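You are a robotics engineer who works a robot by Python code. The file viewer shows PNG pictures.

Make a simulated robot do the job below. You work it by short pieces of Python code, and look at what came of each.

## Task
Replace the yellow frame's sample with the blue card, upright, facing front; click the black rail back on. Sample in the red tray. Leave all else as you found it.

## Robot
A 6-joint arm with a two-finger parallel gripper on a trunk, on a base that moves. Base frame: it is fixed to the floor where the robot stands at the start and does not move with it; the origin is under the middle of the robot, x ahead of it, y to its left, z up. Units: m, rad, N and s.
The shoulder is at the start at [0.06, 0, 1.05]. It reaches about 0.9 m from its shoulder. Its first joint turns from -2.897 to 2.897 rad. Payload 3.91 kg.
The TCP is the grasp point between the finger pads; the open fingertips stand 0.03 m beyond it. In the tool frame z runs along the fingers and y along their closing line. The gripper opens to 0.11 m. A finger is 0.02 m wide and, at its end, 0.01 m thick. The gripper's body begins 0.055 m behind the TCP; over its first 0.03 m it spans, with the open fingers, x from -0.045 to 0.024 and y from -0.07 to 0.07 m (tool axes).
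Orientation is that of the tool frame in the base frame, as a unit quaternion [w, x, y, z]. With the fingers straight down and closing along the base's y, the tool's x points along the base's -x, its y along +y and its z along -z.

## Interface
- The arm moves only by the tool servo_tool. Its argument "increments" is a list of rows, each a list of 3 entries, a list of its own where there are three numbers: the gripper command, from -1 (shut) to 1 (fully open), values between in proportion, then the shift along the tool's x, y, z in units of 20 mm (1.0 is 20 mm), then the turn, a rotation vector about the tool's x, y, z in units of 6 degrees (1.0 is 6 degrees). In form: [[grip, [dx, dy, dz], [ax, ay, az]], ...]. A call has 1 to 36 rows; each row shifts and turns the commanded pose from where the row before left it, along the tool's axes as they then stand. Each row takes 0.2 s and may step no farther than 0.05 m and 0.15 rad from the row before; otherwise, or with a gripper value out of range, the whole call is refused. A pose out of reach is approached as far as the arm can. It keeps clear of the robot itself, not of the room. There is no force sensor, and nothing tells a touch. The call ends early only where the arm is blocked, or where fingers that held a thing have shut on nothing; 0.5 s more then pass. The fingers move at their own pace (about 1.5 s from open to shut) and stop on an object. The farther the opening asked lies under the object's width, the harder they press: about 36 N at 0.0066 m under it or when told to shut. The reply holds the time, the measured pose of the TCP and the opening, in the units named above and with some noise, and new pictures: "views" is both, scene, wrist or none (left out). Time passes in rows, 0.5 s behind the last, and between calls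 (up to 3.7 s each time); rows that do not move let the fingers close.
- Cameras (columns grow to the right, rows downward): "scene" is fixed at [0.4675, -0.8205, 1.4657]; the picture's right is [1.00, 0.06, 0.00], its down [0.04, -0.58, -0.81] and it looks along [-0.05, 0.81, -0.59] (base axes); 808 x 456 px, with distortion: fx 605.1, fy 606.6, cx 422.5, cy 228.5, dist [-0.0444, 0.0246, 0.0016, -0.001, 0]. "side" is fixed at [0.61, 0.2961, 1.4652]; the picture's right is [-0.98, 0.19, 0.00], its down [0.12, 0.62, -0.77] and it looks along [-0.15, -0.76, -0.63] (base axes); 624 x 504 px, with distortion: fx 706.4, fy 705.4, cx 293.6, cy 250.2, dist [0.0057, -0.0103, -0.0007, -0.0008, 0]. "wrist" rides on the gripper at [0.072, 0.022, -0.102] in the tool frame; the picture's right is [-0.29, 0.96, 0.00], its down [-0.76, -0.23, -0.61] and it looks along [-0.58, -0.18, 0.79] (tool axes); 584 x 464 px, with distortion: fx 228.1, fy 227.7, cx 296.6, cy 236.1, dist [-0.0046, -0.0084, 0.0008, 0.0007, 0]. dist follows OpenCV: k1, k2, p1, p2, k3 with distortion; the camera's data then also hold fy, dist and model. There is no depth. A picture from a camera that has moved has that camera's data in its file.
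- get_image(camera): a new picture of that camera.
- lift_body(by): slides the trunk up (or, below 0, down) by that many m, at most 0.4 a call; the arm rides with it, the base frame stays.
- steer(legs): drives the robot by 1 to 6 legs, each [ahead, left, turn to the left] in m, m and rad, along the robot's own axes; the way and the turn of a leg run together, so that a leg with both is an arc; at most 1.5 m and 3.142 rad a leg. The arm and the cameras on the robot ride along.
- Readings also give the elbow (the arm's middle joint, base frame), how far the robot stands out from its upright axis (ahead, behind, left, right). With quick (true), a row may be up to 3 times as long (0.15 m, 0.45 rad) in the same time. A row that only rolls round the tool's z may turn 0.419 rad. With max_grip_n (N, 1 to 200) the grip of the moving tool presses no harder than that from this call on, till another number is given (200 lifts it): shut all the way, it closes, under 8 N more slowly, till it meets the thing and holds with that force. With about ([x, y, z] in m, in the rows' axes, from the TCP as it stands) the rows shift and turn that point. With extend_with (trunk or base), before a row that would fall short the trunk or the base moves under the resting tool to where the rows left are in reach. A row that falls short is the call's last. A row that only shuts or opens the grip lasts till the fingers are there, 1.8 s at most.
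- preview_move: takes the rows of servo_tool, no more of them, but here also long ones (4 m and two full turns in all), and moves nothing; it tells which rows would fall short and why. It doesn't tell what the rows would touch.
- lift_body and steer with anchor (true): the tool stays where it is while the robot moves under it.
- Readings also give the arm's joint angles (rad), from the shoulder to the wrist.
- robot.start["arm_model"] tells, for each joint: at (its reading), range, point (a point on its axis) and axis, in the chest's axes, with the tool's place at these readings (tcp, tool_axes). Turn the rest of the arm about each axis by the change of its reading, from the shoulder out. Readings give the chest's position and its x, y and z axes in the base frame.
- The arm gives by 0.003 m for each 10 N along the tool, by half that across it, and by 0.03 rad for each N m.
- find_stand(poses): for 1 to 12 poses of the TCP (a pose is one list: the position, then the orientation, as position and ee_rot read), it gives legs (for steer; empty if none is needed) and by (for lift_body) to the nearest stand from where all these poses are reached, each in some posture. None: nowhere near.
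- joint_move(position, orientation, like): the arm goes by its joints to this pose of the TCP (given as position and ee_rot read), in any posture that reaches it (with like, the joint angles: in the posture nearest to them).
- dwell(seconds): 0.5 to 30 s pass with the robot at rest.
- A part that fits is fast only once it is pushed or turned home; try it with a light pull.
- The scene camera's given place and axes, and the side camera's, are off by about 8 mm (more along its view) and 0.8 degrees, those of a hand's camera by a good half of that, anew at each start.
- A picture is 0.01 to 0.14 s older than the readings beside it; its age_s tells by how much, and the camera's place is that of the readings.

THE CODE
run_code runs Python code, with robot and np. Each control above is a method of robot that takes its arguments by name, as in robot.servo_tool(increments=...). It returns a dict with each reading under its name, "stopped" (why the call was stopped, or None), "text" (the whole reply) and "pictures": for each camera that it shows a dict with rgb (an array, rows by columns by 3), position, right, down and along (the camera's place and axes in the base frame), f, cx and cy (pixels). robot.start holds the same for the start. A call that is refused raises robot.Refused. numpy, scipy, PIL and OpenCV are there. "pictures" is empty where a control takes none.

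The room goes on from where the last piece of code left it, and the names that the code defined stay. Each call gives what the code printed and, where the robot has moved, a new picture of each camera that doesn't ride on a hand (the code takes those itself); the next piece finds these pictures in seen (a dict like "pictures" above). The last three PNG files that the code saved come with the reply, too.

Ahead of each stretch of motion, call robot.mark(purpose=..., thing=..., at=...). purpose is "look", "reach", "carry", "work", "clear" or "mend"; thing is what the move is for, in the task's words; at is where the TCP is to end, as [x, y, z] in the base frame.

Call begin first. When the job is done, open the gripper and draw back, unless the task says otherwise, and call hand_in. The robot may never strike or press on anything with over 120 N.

Request:
begin()

```text
The code runs in /workdir/runs/start0.
time_s: 0.0
position: [0.2252, -0.4124, 1.0592]
ee_rot: [0.0, 0.0, 1.0, 0.0]
opening: 0.1098
joint angles: [1.189, 0.45, 0.0, 1.415, 0.0, 1.276, -1.189]
elbow: [0.1096, -0.1205, 1.3901]
trunk travel left (down, up): [-0.49, 0.1]
robot x, y, heading: [0.0031, -0.0015, 0.005]
stands out: [0.296, 0.296, 0.296, 0.483]
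chest position: [0.0005, -0.0, 1.0489]
chest axes: [[1.0, 0.0, -0.0001], [0.0, 1.0, 0.0005], [0.0001, -0.0005, 1.0]]
at 0 s; pictures: scene, side
```

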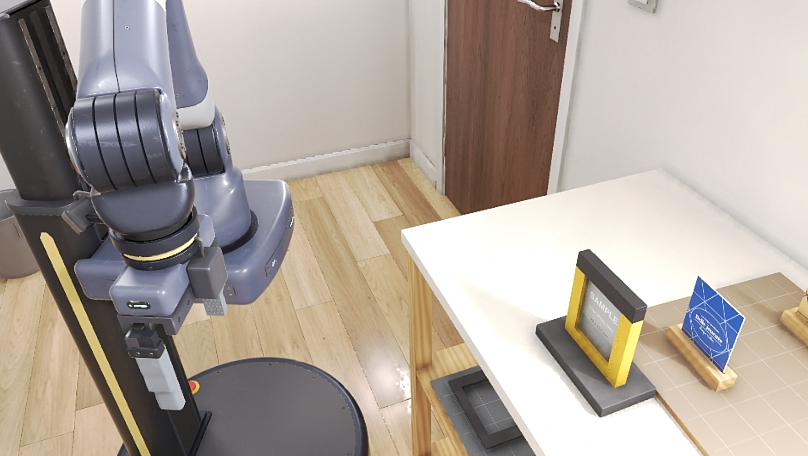

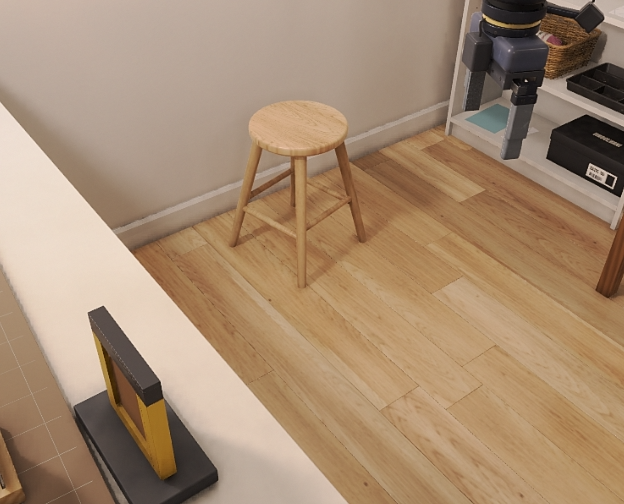

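```python
import numpy as np, cv2
from PIL import Image
print(robot.start.keys())
print(robot.start['text'])
print(robot.start['arm_model'])
P={}
for c in ['scene','side','wrist']:
    r=robot.get_image(camera=c)
    P[c]=r['pictures'][c]
    print(c,{k:v for k,v in P[c].items() if k!='rgb'})
    im=Image.fromarray(P[c]['rgb']); im=im.resize((im.width*2,im.height*2),Image.LANCZOS); im.save(f'{c}0.png')
```

```text
dict_keys(['stopped', 'text', 'time_s', 'position', 'ee_rot', 'opening', 'joint angles', 'elbow', 'trunk travel left (down, up)', 'robot x, y, heading', 'stands out', 'chest position', 'chest axes', 'pictures', 'arm_model'])
time_s: 0.0
position: [0.2252, -0.4124, 1.0592]
ee_rot: [0.0, 0.0, 1.0, 0.0]
opening: 0.1098
joint angles: [1.189, 0.45, 0.0, 1.415, 0.0, 1.276, -1.189]
elbow: [0.1096, -0.1205, 1.3901]
trunk travel left (down, up): [-0.49, 0.1]
robot x, y, heading: [0.0031, -0.0015, 0.005]
stands out: [0.296, 0.296, 0.296, 0.483]
chest position: [0.0005, -0.0, 1.0489]
chest axes: [[1.0, 0.0, -0.0001], [0.0, 1.0, 0.0005], [0.0001, -0.0005, 1.0]]
{'at': [1.18944, 0.45047, 0.0, 1.41581, 0.0, 1.27531, -1.18927], 'range': [[-2.86234, 2.86234], [-1.46608, 2.05949], [0.0, 0.0], [0.03491, 2.6529], [-2.86234, 2.86234], [-2.00713, 2.00713], [-3.00197, 3.00197]], 'point': [[0.0599, 0.0004, -0.1655], [0.0599, 0.0005, 0.0002], [0.0776, -0.0436, 0.0985], [0.1088, -0.1214, 0.341], [0.1439, -0.2088, 0.281], [0.2252, -0.4117, 0.2146], [0.2252, -0.4117, 0.1446]], 'axis': [[0.0001, -0.0005, -1.0], [0.9281, 0.3722, -0.0001], [0.0, 0.0, 0.0], [0.9281, 0.3722, -0.0001], [0.3561, -0.8881, -0.2907], [0.9281, 0.3722, -0.0001], [0.0001, -0.0005, -1.0]], 'slides': [False, False, False, False, False, False, False], 'tcp': [0.2253, -0.4118, 0.0096], 'tool_axes': [[-1.0, 0.0, -0.0001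], [0.0, 1.0, -0.0005], [0.0001, -0.0005, -1.0]]}
scene {'position': array([ 0.4675, -0.8205,  1.4657]), 'right': array([0.9979, 0.0643, 0.    ]), 'down': array([ 0.0376, -0.5842, -0.8107]), 'along': array([-0.0521,  0.8091, -0.5854]), 'f': 605.1, 'cx': 422.5, 'cy': 228.5, 'fy': 606.6, 'dist': array([-0.0444,  0.0246,  0.0016, -0.001 ,  0.    ]), 'model': 'radial', 'age_s': 0.089}
side {'position': array([0.61  , 0.2961, 1.4652]), 'right': array([-0.982,  0.189,  0.   ]), 'down': array([ 0.1197,  0.6222, -0.7736]), 'along': array([-0.1462, -0.7597, -0.6336]), 'f': 706.4, 'cx': 293.6, 'cy': 250.2, 'fy': 705.4, 'dist': array([ 0.0057, -0.0103, -0.0007, -0.0008,  0.    ]), 'model': 'radial', 'age_s': 0.07}
wrist {'position': array([ 0.1536, -0.3908,  1.1604]), 'right': array([ 0.2888,  0.9574, -0.001 ]), 'down': array([ 0.7595, -0.2285,  0.609 ]), 'along': array([ 0.5828, -0.1766, -0.7931]), 'f': 228.1, 'cx': 296.6, 'cy': 236.1, 'fy': 227.7, 'dist': array([-0.0046, -0.0084,  0.0008,  0.0007,  0.    ]), 'model': 'radial', 'age_s': 0.045}
at 0 s; pictures: scene0.png, side0.png, wrist0.png
```

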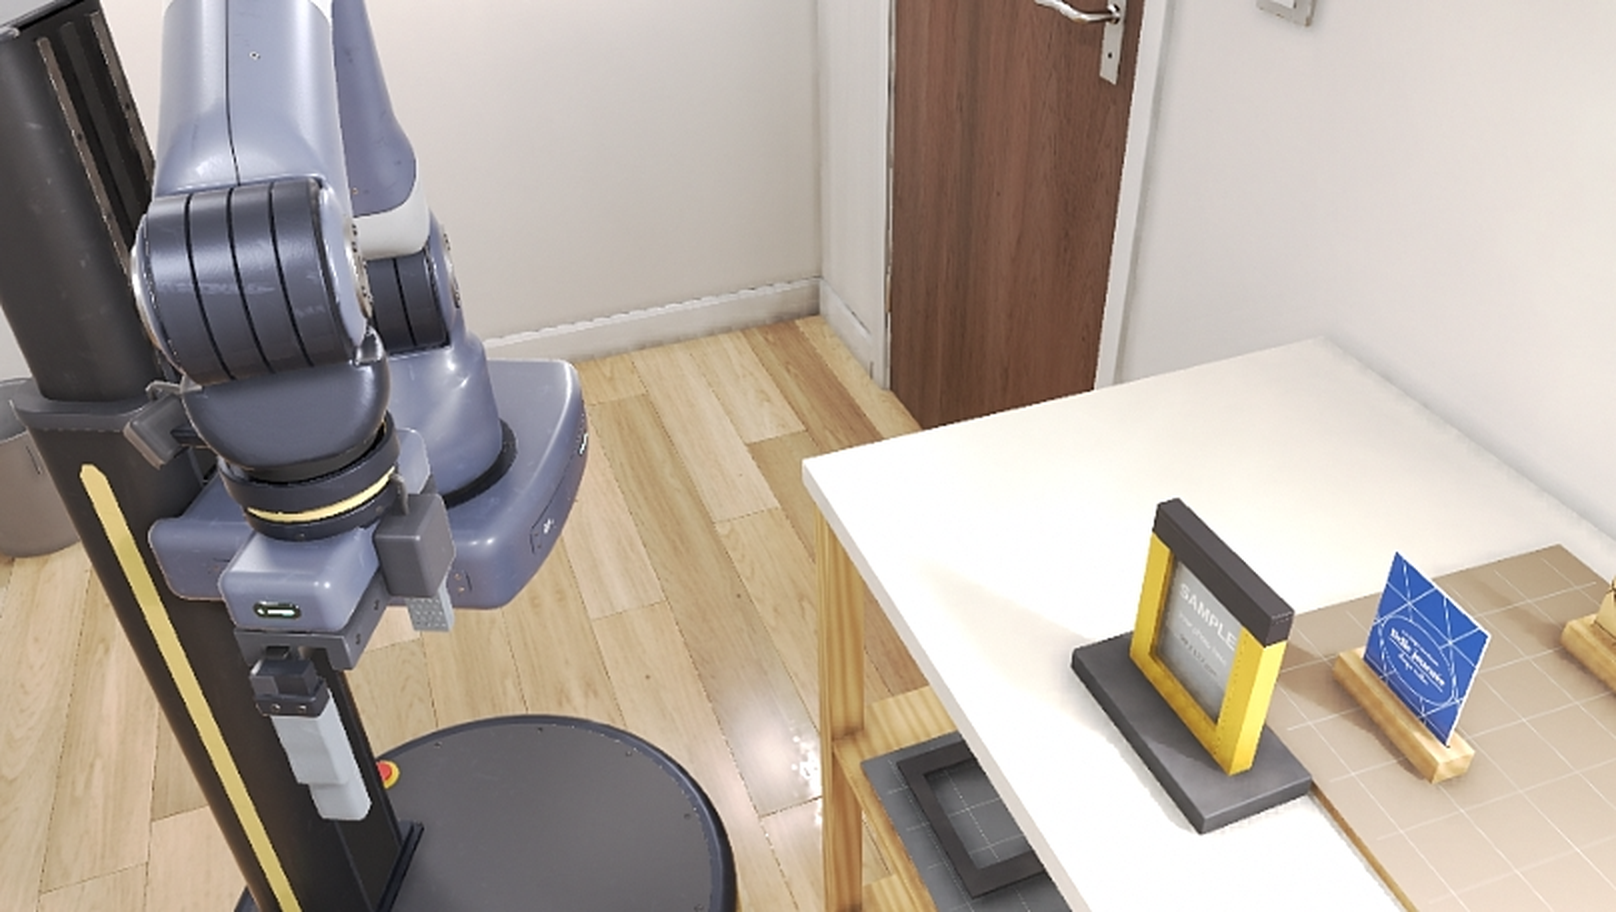

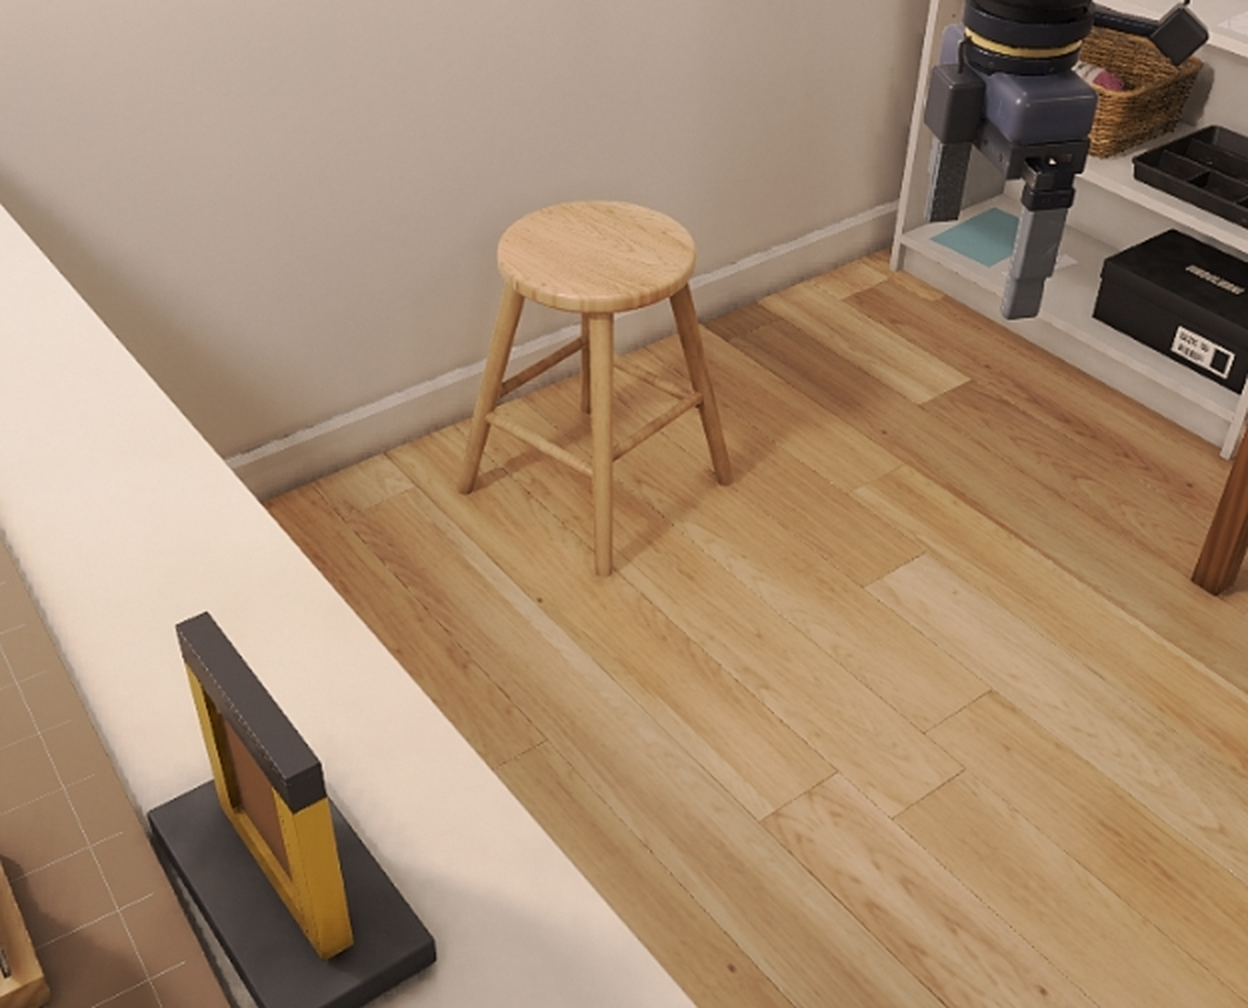

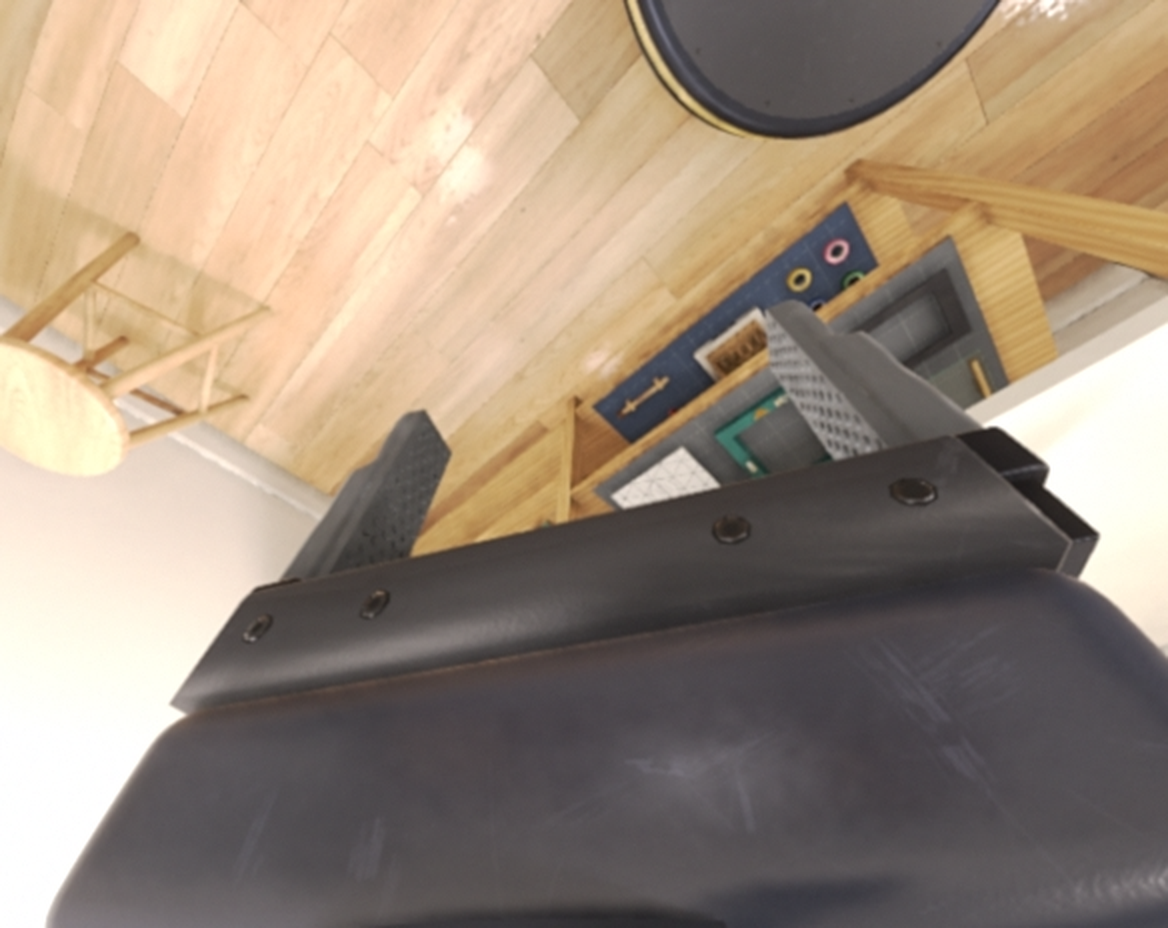

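```python
from scipy.spatial.transform import Rotation as Rot
from scipy.optimize import least_squares
np.set_printoptions(precision=4,suppress=True,linewidth=160)
def K(p): return np.array([[p['f'],0,p['cx']],[0,p.get('fy',p['f']),p['cy']],[0,0,1.]])
def RC(p):
    R=np.array([p['right'],p['down'],p['along']]).T
    u,s,vt=np.linalg.svd(R); return u@vt
def ray(p,uv):
    n=cv2.undistortPointsIter(np.array([[uv]],float),K(p),np.array(p['dist'],float),None,None,(3,50,1e-9))[0,0]
    d=RC(p)@np.array([n[0],n[1],1.]); return np.array(p['position']),d/np.linalg.norm(d)
def proj(p,X):
    X=np.atleast_2d(np.array(X,float)); Xc=(X-p['position'])@RC(p)
    uv,_=cv2.projectPoints(Xc,np.zeros(3),np.zeros(3),K(p),np.array(p['dist'],float)); return uv[:,0]
def tri(obs):
    A=np.zeros((3,3));b=np.zeros(3);rs=[]
    for p,uv in obs:
        o,d=ray(p,uv);M=np.eye(3)-np.outer(d,d);A+=M;b+=M@o;rs.append((o,M))
    X=np.linalg.solve(A,b); return X,np.array([np.linalg.norm(M@(X-o)) for o,M in rs])
def onz(p,uv,z):
    o,d=ray(p,uv); return o+d*(z-o[2])/d[2]
from PIL import ImageDraw
def crop(p,box,s,name,pts=None,grid=True,gamma=1.0,step=10):
    rgb=p['rgb'] if isinstance(p,dict) else p
    x0,y0,x1,y1=box
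    a=rgb[y0:y1,x0:x1]
    if gamma!=1: a=(255*(a/255.)**gamma)
    a=np.clip(cv2.resize(a.astype(np.float32),None,fx=s,fy=s,interpolation=cv2.INTER_CUBIC),0,255).astype(np.uint8)
    im=Image.fromarray(a); d=ImageDraw.Draw(im)
    if grid:
        for x in range((x0+step-1)//step*step,x1,step):
            X=(x-x0+.5)*s; d.line([(X,0),(X,8)],fill=(255,0,0)); 
            if x%(2*step)==0: d.text((X+2,8),str(x),fill=(255,0,0))
            for y in range((y0+step-1)//step*step,y1,step):
                Y=(y-y0+.5)*s; d.ellipse([X-1,Y-1,X+1,Y+1],fill=(255,0,0))
        for y in range((y0+step-1)//step*step,y1,step):
            Y=(y-y0+.5)*s; d.line([(0,Y),(8,Y)],fill=(255,0,0))
            if y%(2*step)==0: d.text((10,Y-5),str(y),fill=(255,0,0))
    if pts is not None:
        for u,v in pts:
            X=(u-x0+.5)*s;Y=(v-y0+.5)*s; d.ellipse([X-3,Y-3,X+3,Y+3],outline=(0,255,0))
    im.save(name)
def avg(c,n=6):
    ps=[robot.get_image(camera=c)['pictures'][c] for i in range(n)]
    p=dict(ps[-1]); p['rgb']=np.mean([q['rgb'].astype(float) for q in ps],0).round().astype(np.uint8)
    for k in ['position','right','down','along']: p[k]=np.mean([q[k] for q in ps],0)
    return p
S0=avg('scene');D0=avg('side')
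crop(S0,(525,235,675,425),6,'a.png',gamma=0.8)
crop(D0,(60,295,230,504),6,'b.png',gamma=0.7)
crop(S0,(655,260,808,400),7,'c.png')
```

```text
at 0 s; pictures: a.png, b.png, c.png
```

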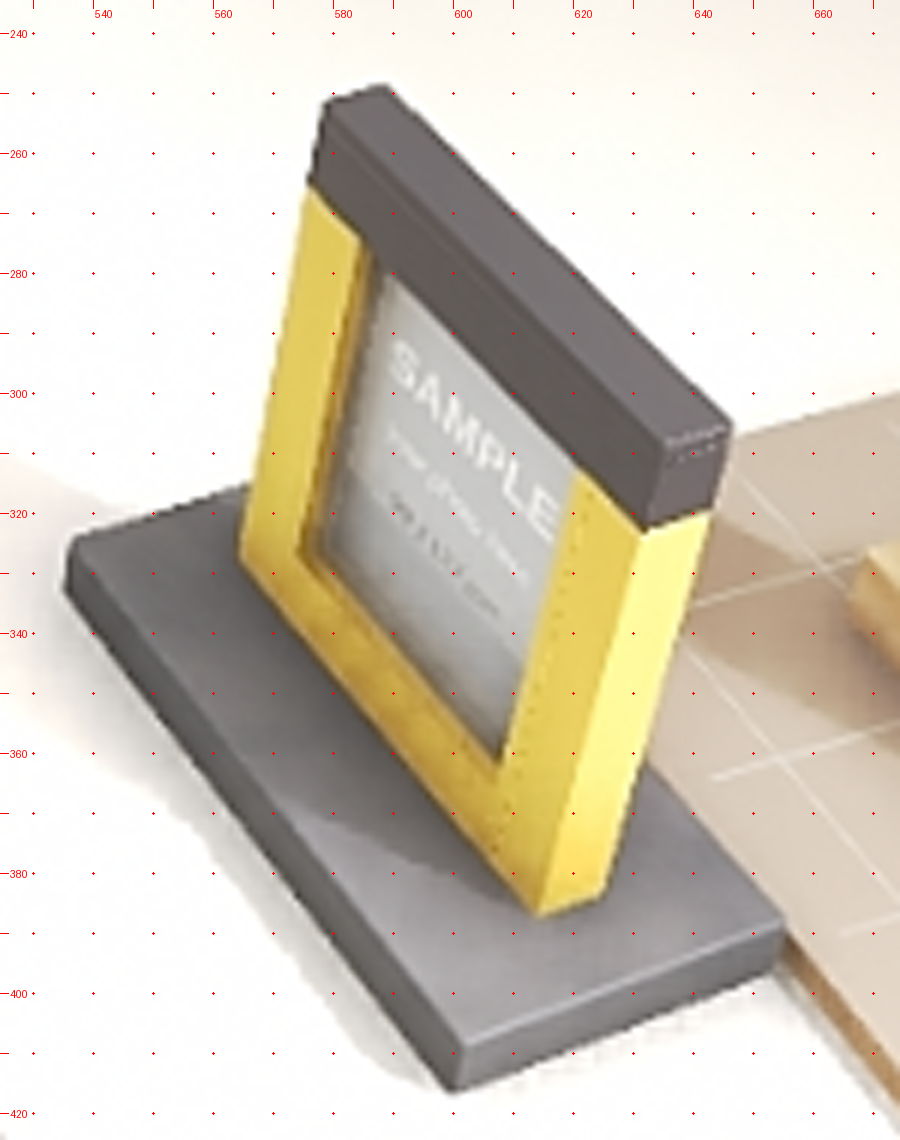

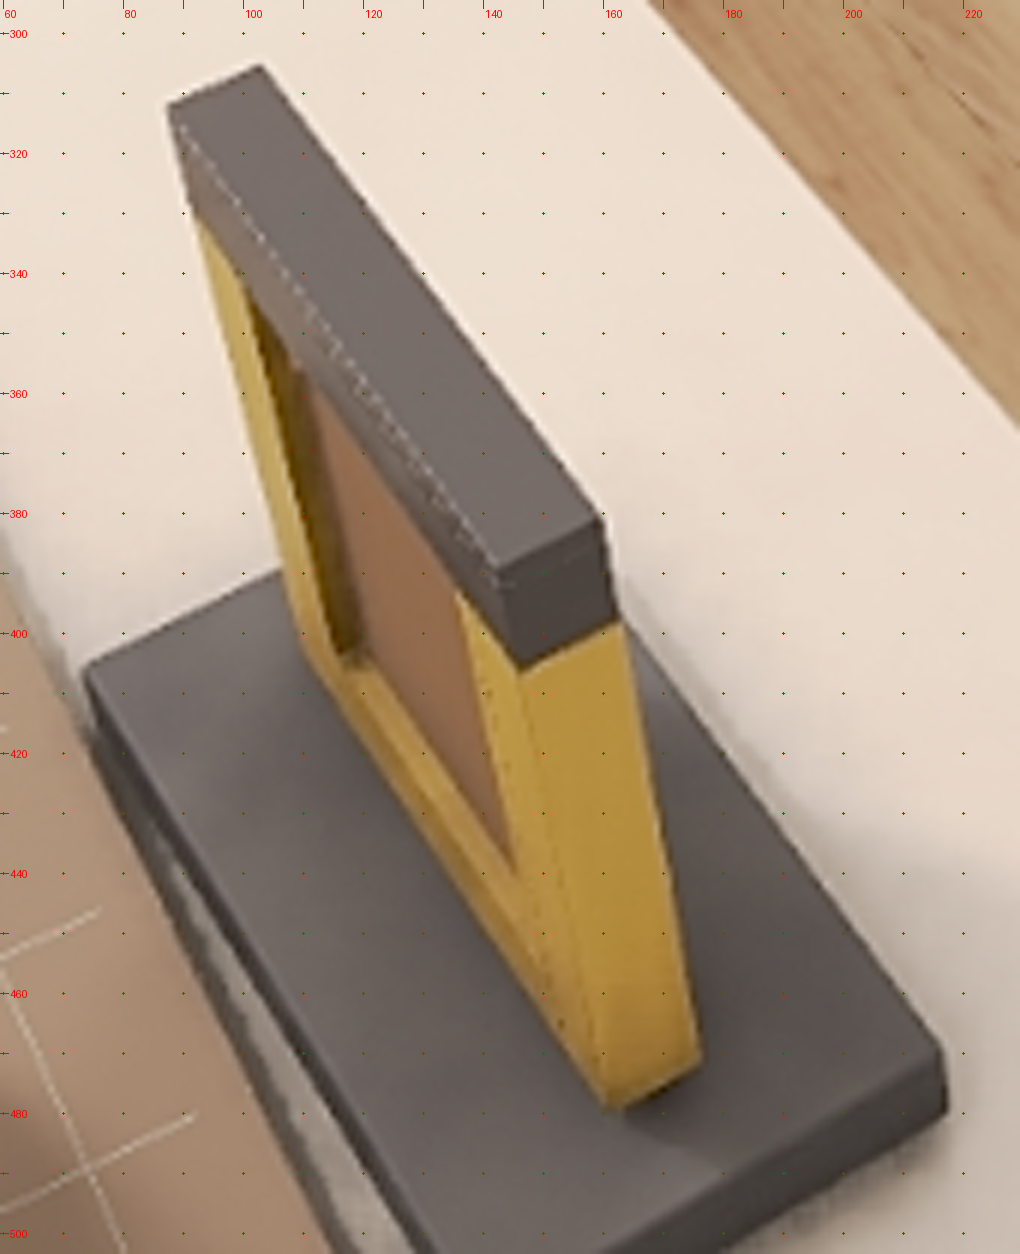

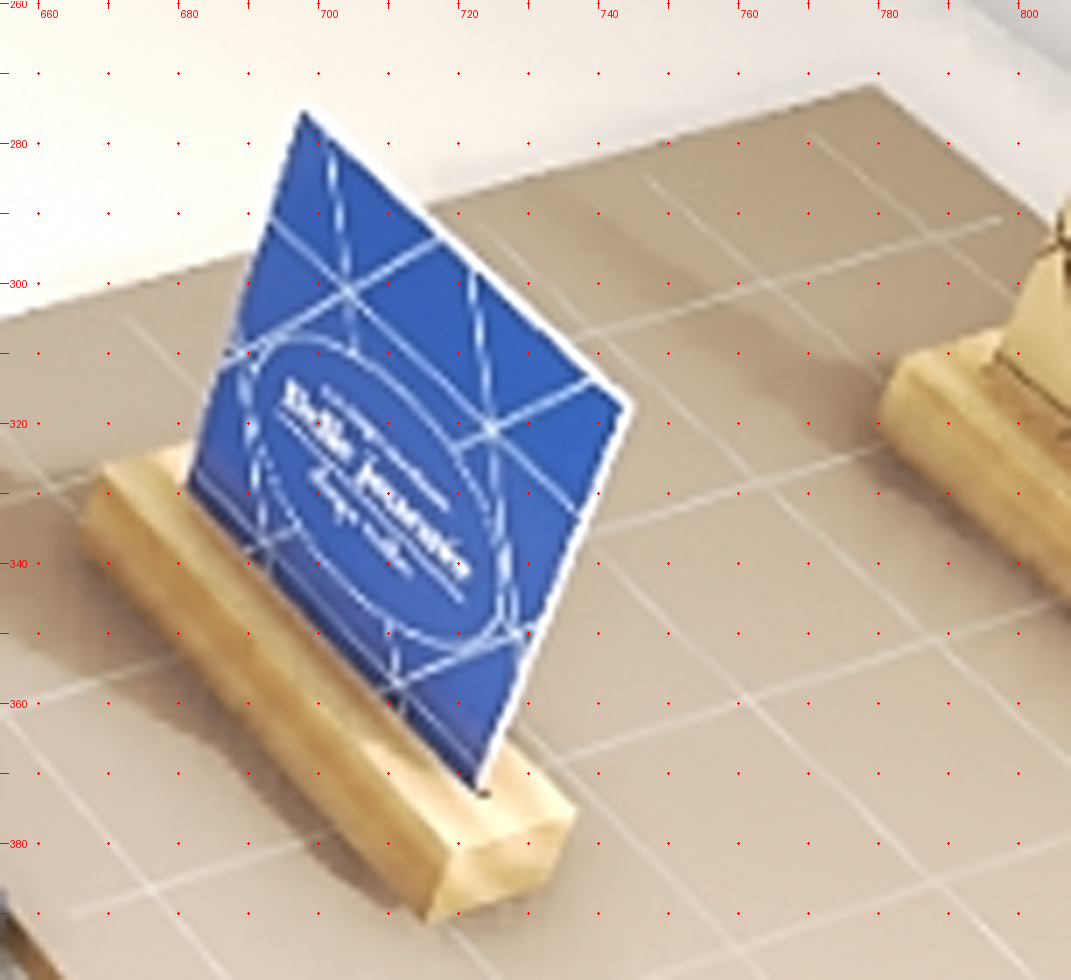

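```python
C={'rtFL':((578.5,251.5),(159.7,380.5)),'rtBL':((588.5,248.5),(142.7,389)),'rtBR':((646.5,305),(87.3,312)),'rtFR':((635,308),(103,305.3)),
'rbFL':((575.5,265),(162.5,398)),'rbBR':((643,319.5),(91,329)),'ybFL':((564.5,327),(176.5,471)),'ybBR':((625,383.5),(109,403)),
'btFL':((536.5,324),(216,469.5)),'btBR':((656,388),(73.5,405.5)),'bbFL':((535,332),(217.5,480))}
X={}
for k,(a,b) in C.items():
    X[k],e=tri([(S0,a),(D0,b)]);print(k,X[k],e)
zt=X['bbFL'][2]
print('table corner',onz(S0,(402,230),zt),onz(S0,(546,455),zt),onz(S0,(660,169),zt),onz(S0,(807,270),zt))
print('side edge',onz(D0,(0,103),zt),onz(D0,(347,503),zt))
for n,uv in dict(standFR=(715.5,391),standFL=(666,336),standBR=(733,384),mat=(779,272),st2=(780,320)).items(): print(n,onz(S0,uv,zt+.003))
for n,uv in dict(cardL=(681.3,328.5),cardR=(722.3,372.5)).items(): print(n,onz(S0,uv,zt+.021))
```

```text
rtFL [ 0.6456 -0.1513  0.9531] [0.0053 0.0053]
rtBL [ 0.661  -0.1437  0.9533] [0.0057 0.0057]
rtBR [ 0.7145 -0.2552  0.9544] [0.0052 0.0052]
rtFR [ 0.6988 -0.2621  0.9547] [0.0052 0.0052]
rbFL [ 0.6456 -0.1506  0.9284] [0.0056 0.0056]
rbBR [ 0.7153 -0.2553  0.9296] [0.0051 0.0051]
ybFL [ 0.6459 -0.151   0.8071] [0.0047 0.0047]
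ybBR [ 0.7166 -0.2557  0.8076] [0.0051 0.0051]
btFL [ 0.6042 -0.146   0.8056] [0.0049 0.0049]
btBR [ 0.7576 -0.2604  0.8068] [0.0044 0.0044]
bbFL [ 0.604  -0.145   0.7873] [0.0049 0.0049]
table corner [0.3684 0.1097 0.7873] [ 0.595  -0.3609  0.7873] [0.923  0.3782 0.7873] [1.097  0.0369 0.7873]
side edge [ 0.9487 -1.0919  0.7873] [ 0.4778 -0.0926  0.7873]
standFR [ 0.8429 -0.2477  0.7903]
standFL [ 0.8002 -0.1442  0.7903]
standBR [ 0.8721 -0.2336  0.7903]
mat [1.0414 0.0242 0.7903]
st2 [ 0.9934 -0.0978  0.7903]
cardL [ 0.819  -0.1449  0.8083]
cardR [ 0.8532 -0.2292  0.8083]
at 0 s; pictures: none, as the robot has not moved
```

```python
W0=avg('wrist')
r=robot.get_image(camera='wrist'); print(r.keys())
print('stool legs',[onz(D0,uv,0) for uv in [(233,246),(302,287),(362,242)]], 'table legs',onz(W0,(425,86),0),onz(W0,(286,200),0))
th=np.radians(25.7); n=np.array([np.cos(th),np.sin(th),0]); t=np.array([np.sin(th),-np.cos(th),0]); ez=np.array([0,0,1.])
goal=0.015*n+0.55*t
v=Rot.from_euler('z',-th/2).apply(goal)/np.sinc(th/2/np.pi)
print(goal,v)
end=goal+Rot.from_euler('z',th).apply([0.2252,-0.4124,1.0592])
robot.mark(purpose='reach',thing='black rail of the yellow frame',at=end.tolist())
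r=robot.steer(legs=[[float(v[0]),float(v[1]),float(th)]])
print(r['text'])
W1=avg('wrist',3); crop(W1,(0,0,584,464),2,'w.png',grid=False)
```

```text
dict_keys(['stopped', 'text', 'taken', 'pictures'])
stool legs [array([ 0.464 , -1.5199,  0.    ]), array([ 0.2803, -1.28  ,  0.    ]), array([ 0.0407, -1.46  ,  0.    ])] table legs [0.387  0.1111 0.    ] [ 0.7391 -0.632   0.    ]
[ 0.252  -0.4891  0.    ] [ 0.1381 -0.5374  0.    ]
time_s: 3.2
position: [0.6311, -0.7628, 1.0592]
ee_rot: [0.0, -0.22, 0.975, 0.001]
opening: 0.1098
joint angles: [1.19, 0.45, 0.0, 1.415, 0.0, 1.276, -1.19]
elbow: [0.4004, -0.5492, 1.3892]
trunk travel left (down, up): [-0.49, 0.1]
robot x, y, heading: [0.2493, -0.4859, 0.442]
stands out: [0.296, 0.296, 0.296, 0.483]
chest position: [0.2516, -0.4878, 1.0491]
chest axes: [[0.9037, 0.4282, 0.0], [-0.4282, 0.9037, 0.0003], [0.0001, -0.0003, 1.0]]
at 3 s; pictures: scene, side, w.png
```

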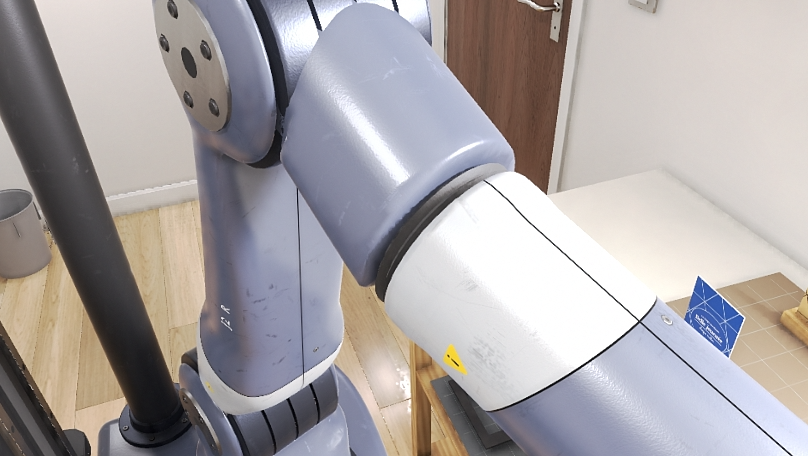

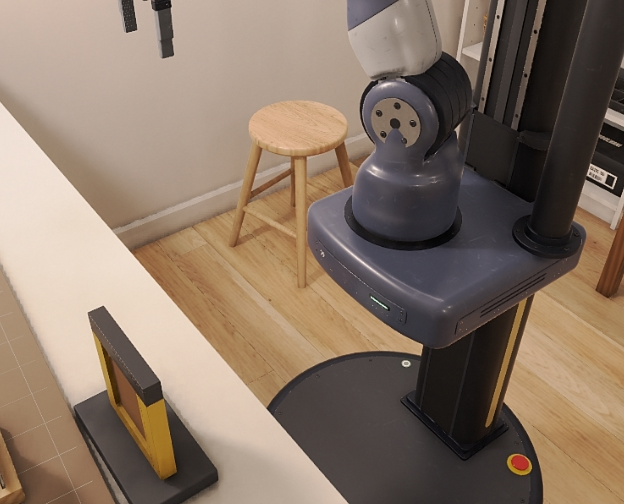

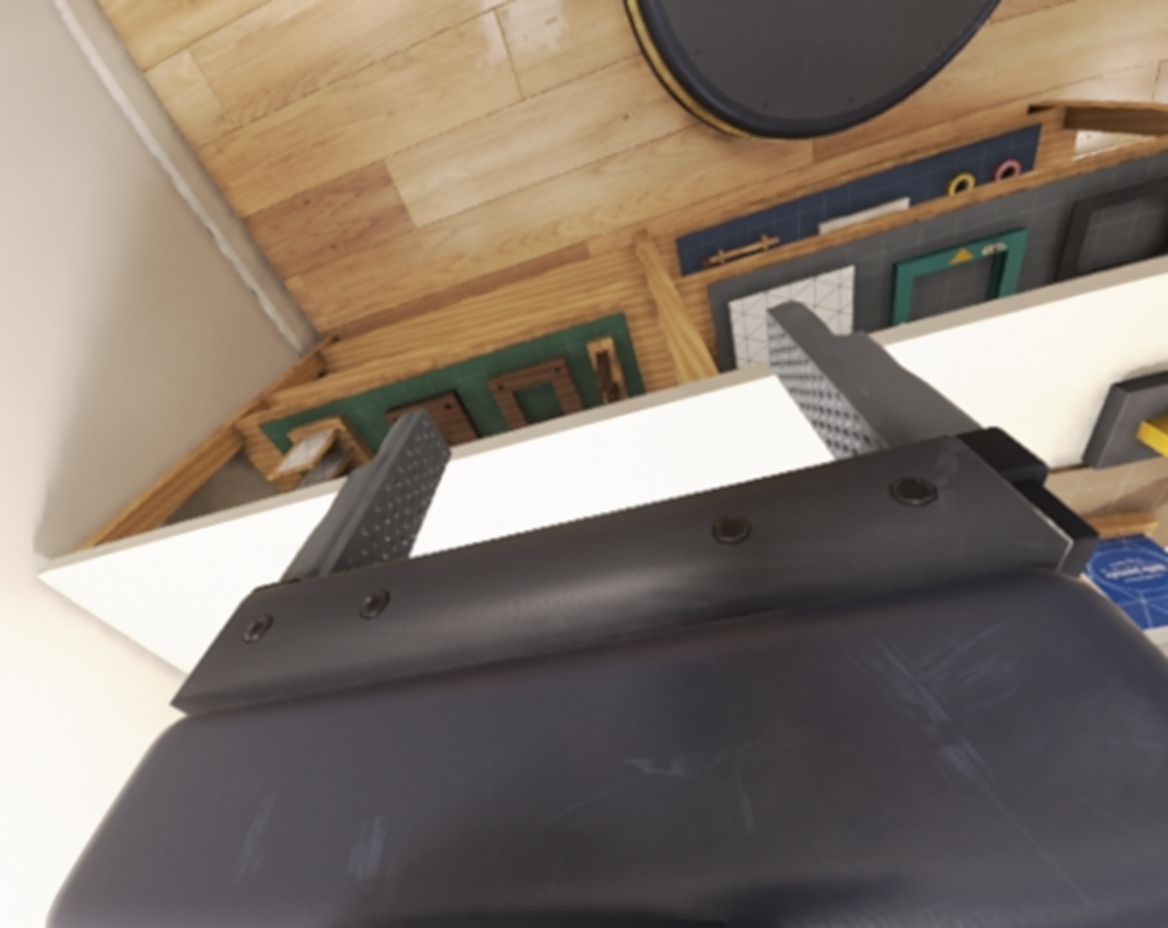

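```python
D1=avg('side'); r1=r
def q2R(q): return Rot.from_quat([q[1],q[2],q[3],q[0]])
def Rdown(a):  # fingers down, tool y at heading a
    y=np.array([np.cos(a),np.sin(a),0]);z=np.array([0,0,-1.]);return Rot.from_matrix(np.array([np.cross(y,z),y,z]).T)
def T(nn,s,z): return nn*n+s*t+z*ez
def toT(p): p=np.array(p); return np.array([p@n,p@t,p[...,2]]).T
def g_of(w): return float(np.clip(w/0.11*2-1,-1,1))
cmd={'p':np.array(r['position']),'R':q2R(r['ee_rot']),'g':1.0}
def rows_from(poses,p=None,R=None):
    p=cmd['p'] if p is None else p; R=cmd['R'] if R is None else R; rows=[]
    for p2,R2,g in poses:
        d=R.inv().apply(p2-p)/0.02; a=(R.inv()*R2).as_rotvec()/np.radians(6)
        rows.append([float(g),d.tolist(),a.tolist()]);p,R=p2,R2
    return rows
def ease(N):
    u=np.arange(1,N+1)/N; return 0.35*u+0.65*(3*u**2-2*u**3)
def seg(p1,R1=None,g1=None,N=8,via=None,start=None,lin=False):
    p0,R0,g0=(cmd['p'],cmd['R'],cmd['g']) if start is None else start
    R1=R0 if R1 is None else R1; g1=g0 if g1 is None else g1
    rv=(R0.inv()*R1).as_rotvec(); out=[]
    pts=[p0]+([] if via is None else list(via))+[np.array(p1,float)]
    for u in (np.arange(1,N+1)/N if lin else ease(N)):
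        q=np.array(pts)
        while len(q)>1: q=q[:-1]*(1-u)+q[1:]*u
        out.append((q[0],R0*Rot.from_rotvec(rv*u),g0+(g1-g0)*u))
    return out
LOG=[]
def go(poses,**kw):
    r=robot.servo_tool(increments=rows_from(poses),**kw)
    cmd['p'],cmd['R'],cmd['g']=poses[-1]
    LOG.append((dict(cmd),r))
    print('stopped',r['stopped'],'| t',r['time_s'],'| T',toT(r['position']),'err',toT(np.array(r['position'])-cmd['p']),'rot err',toT((q2R(r['ee_rot'])*cmd['R'].inv()).as_rotvec()),'open',r['opening'])
    if r['stopped']: print(r['text'])
    return r
ps=[robot.get_image(camera='wrist')['pictures']['wrist'] for i in range(5)]
print(np.array([np.r_[p['position'],p['right']] for p in ps]), r['ee_rot'],r['position'])
Fc=np.mean([X[k] for k in ['rtFL','rtBL','rtBR','rtFR']],0);print(toT(Fc))
pre=T(toT(Fc)[0],toT(Fc)[1],1.04)
path=seg(pre,Rdown(th),g_of(0.05),N=18,via=[T(0.50,0.66,1.14)])
for p,R,g in path: print(toT(p),np.degrees((R*Rdown(th).inv()).as_rotvec()[2]))
print(robot.preview_move(increments=rows_from(path))['text'])
```

```text
[[ 0.5561 -0.7759  1.1617 -0.147   0.9892  0.0003]
 [ 0.5561 -0.7759  1.1617 -0.147   0.9892  0.0003]
 [ 0.5561 -0.7759  1.1617 -0.147   0.9892  0.0003]
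 [ 0.5561 -0.7759  1.1617 -0.147   0.9892  0.0003]
 [ 0.5561 -0.7759  1.1617 -0.147   0.9892  0.0003]] [0.0, -0.22, 0.975, 0.001] [0.6311, -0.7628, 1.0592]
[0.5246 0.4779 0.9539]
[0.251  0.9459 1.0632] 87.46583504594064
[0.2691 0.9246 1.0684] 84.24094779825751
[0.291  0.8983 1.0744] 80.17598973128283
[0.3156 0.8678 1.0804] 75.39097096205833
[0.3416 0.8344 1.086 ] 70.00590160762557
[0.3681 0.799  1.0906] 64.14079178502628
[0.3939 0.7625 1.0938] 57.915651611302025
[0.4183 0.7258 1.0952] 51.45049120349449
[0.4406 0.6897 1.0948] 44.865320678645325
[0.4604 0.6549 1.0924] 38.280150153796136
[0.4773 0.622  1.0882] 31.814989745988598
[0.4913 0.5914 1.0823] 25.58984957226436
[0.5023 0.5637 1.0752] 19.724739749665055
[0.5107 0.5391 1.0673] 14.339670395232318
[0.5167 0.518  1.0592] 9.554651626007773
[0.5207 0.5006 1.0516] 5.489693559033128
[0.5232 0.4871 1.0449] 2.264806311349992
[0.5246 0.4779 1.04  ] -1.2722218725854064e-14
every row is in reach
at 3 s; pictures: scene, side
```

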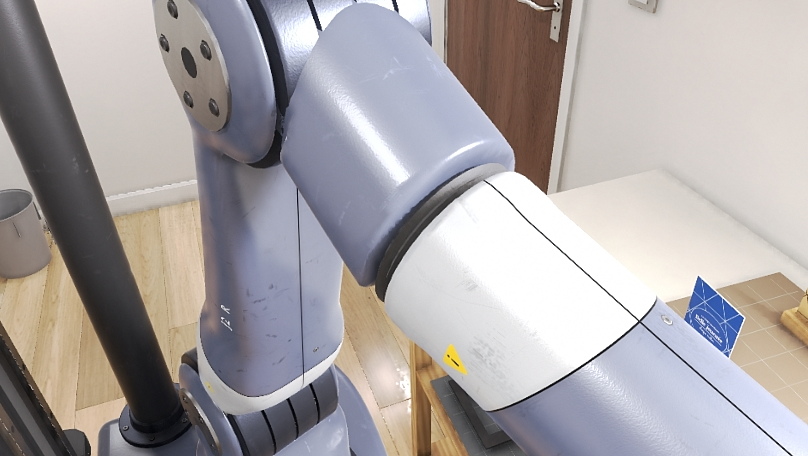

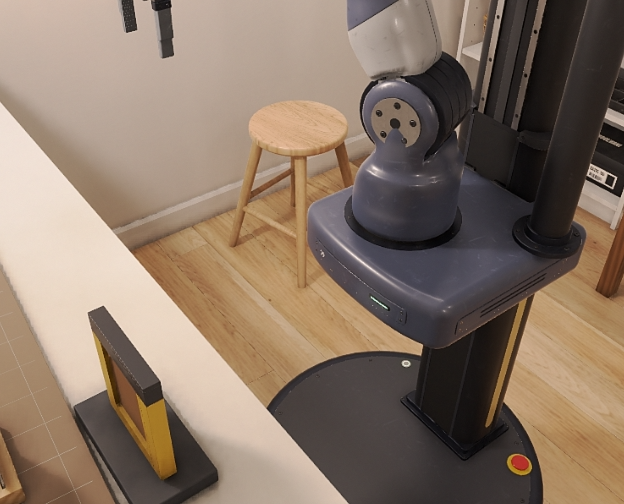

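```python
robot.mark(purpose='reach',thing='black rail of the yellow frame',at=pre.tolist())
r=go(path[:12])
OBS=[]
def snap(nw=4,fixed=True):
    o={'r':LOG[-1][1],'cmd':dict(cmd),'w':avg('wrist',nw)}
    if fixed: o['s']=avg('scene',nw);o['d']=avg('side',nw)
    OBS.append(o); print('obs',len(OBS)-1); return o
o=snap(); crop(o['w'],(0,0,584,464),2,'w.png',grid=False)
```

```text
stopped None | t 6.7 | T [0.491  0.5924 1.0825] err [-0.0003  0.001   0.0002] rot err [-0.0061 -0.0033  0.0011] open 0.067
obs 0
at 7 s; pictures: scene, side, w.png
```

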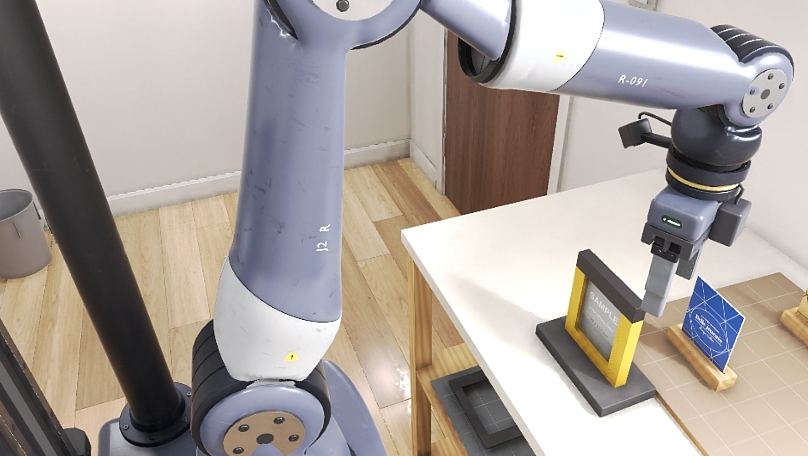

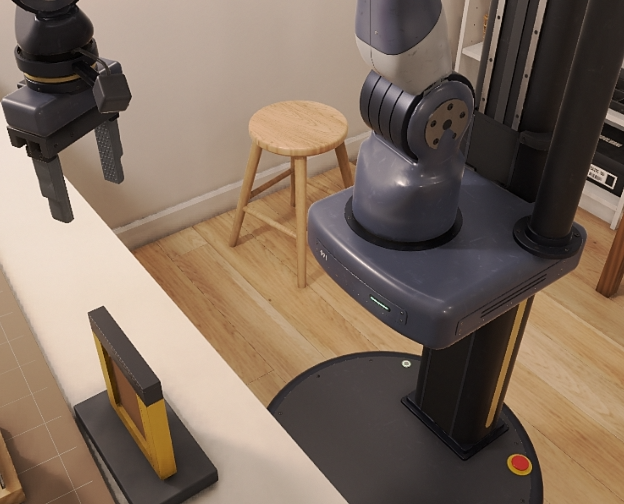

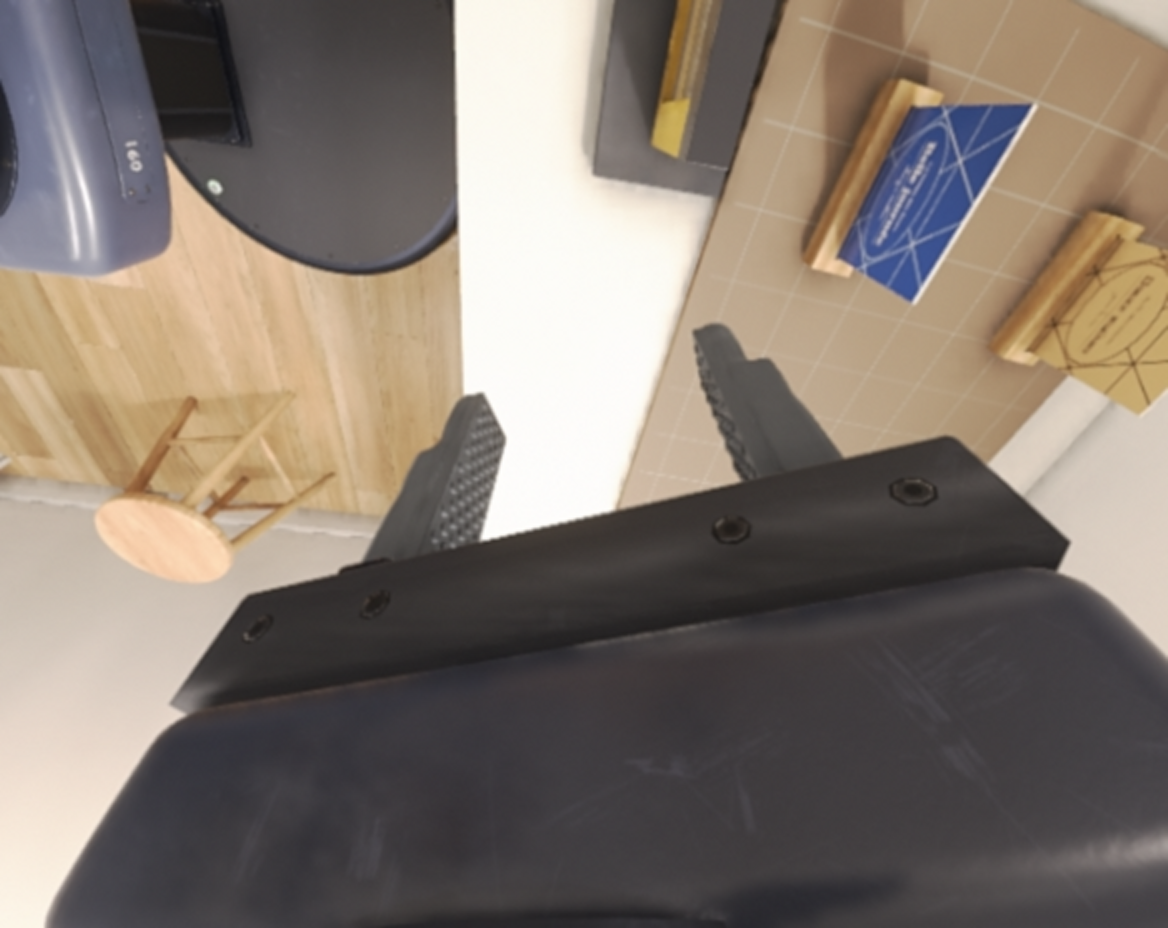

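```python
def topview(p,z,nr=(0.3,1.1),sr=(0,1.8),res=0.002):
    ns=np.arange(nr[1],nr[0],-res);ss=np.arange(sr[0],sr[1],res)
    N,Sg=np.meshgrid(ns,ss,indexing='ij');Xw=N[...,None]*n+Sg[...,None]*t+z*ez
    Xf=Xw.reshape(-1,3);Xc=(Xf-p['position'])@RC(p)
    uv=proj(p,Xf);bad=(Xc[:,2]<0.01)|(np.hypot(Xc[:,0],Xc[:,1])>1.9*Xc[:,2]);uv[bad]=-10
    uv=uv.reshape(*N.shape,2).astype(np.float32)
    return cv2.remap(p['rgb'],uv[...,0],uv[...,1],cv2.INTER_CUBIC)
ims=[topview(p,0.79,res=0.0025) for p in [S0,D0,W1,OBS[0]['w']]]
Image.fromarray(np.vstack([np.hstack(ims[:2]),np.hstack(ims[2:])])).save('a.png')
crop(W0,(270,80,560,280),4,'b.png',grid=False)
```

```text
at 7 s; pictures: a.png, b.png
```

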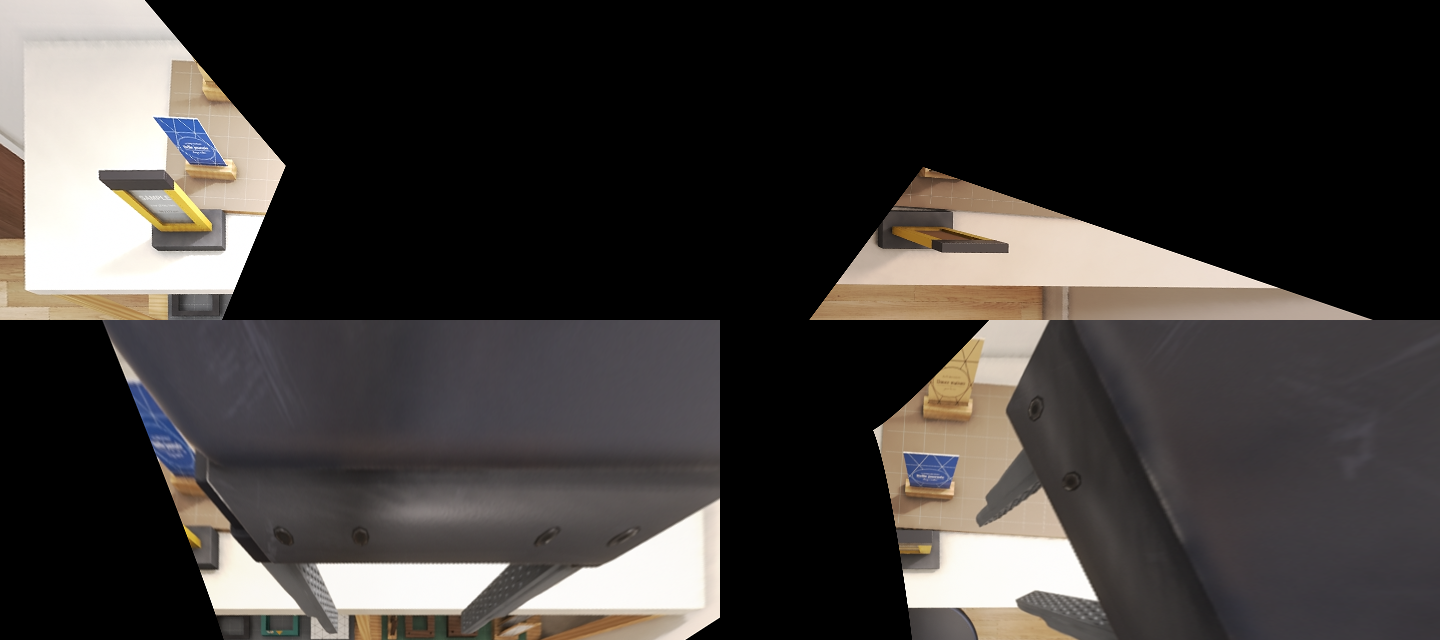

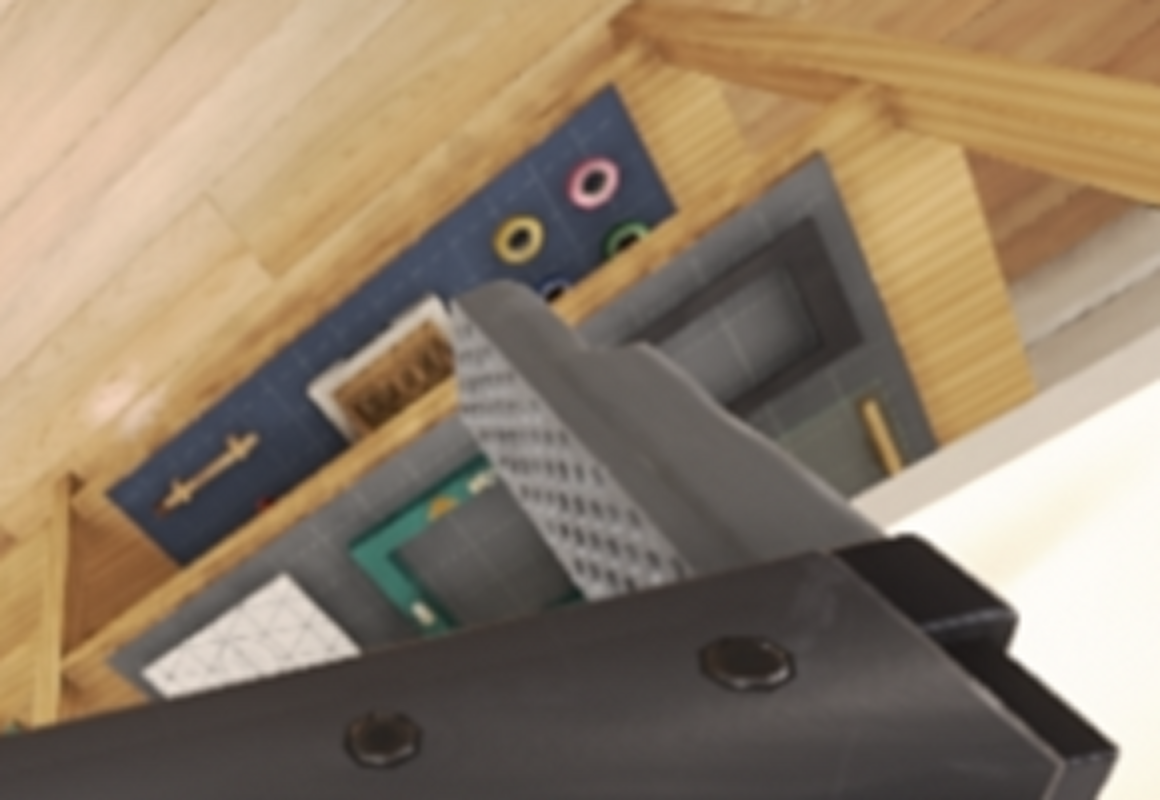

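```python
r=go(path[12:])
o=snap(6); crop(o['w'],(0,0,584,464),2,'w.png',grid=False)
print(proj(o['w'],[X[k] for k in X]))
```

```text
stopped None | t 8.4 | T [0.5245 0.4778 1.0391] err [-0.0002 -0.0001 -0.0009] rot err [-0.0043 -0.0068  0.0006] open 0.0505
obs 1
[[260.7628  92.164 ]
 [283.8493  83.2767]
 [323.6286 225.2935]
 [306.8682 229.0037]
 [264.737   87.6065]
 [322.2301 212.3282]
 [276.3092  78.3867]
 [315.9857 169.7095]
 [241.836   67.0049]
 [341.4128 176.4063]
 [244.4951  65.635 ]]
at 8 s; pictures: scene, side, w.png
```

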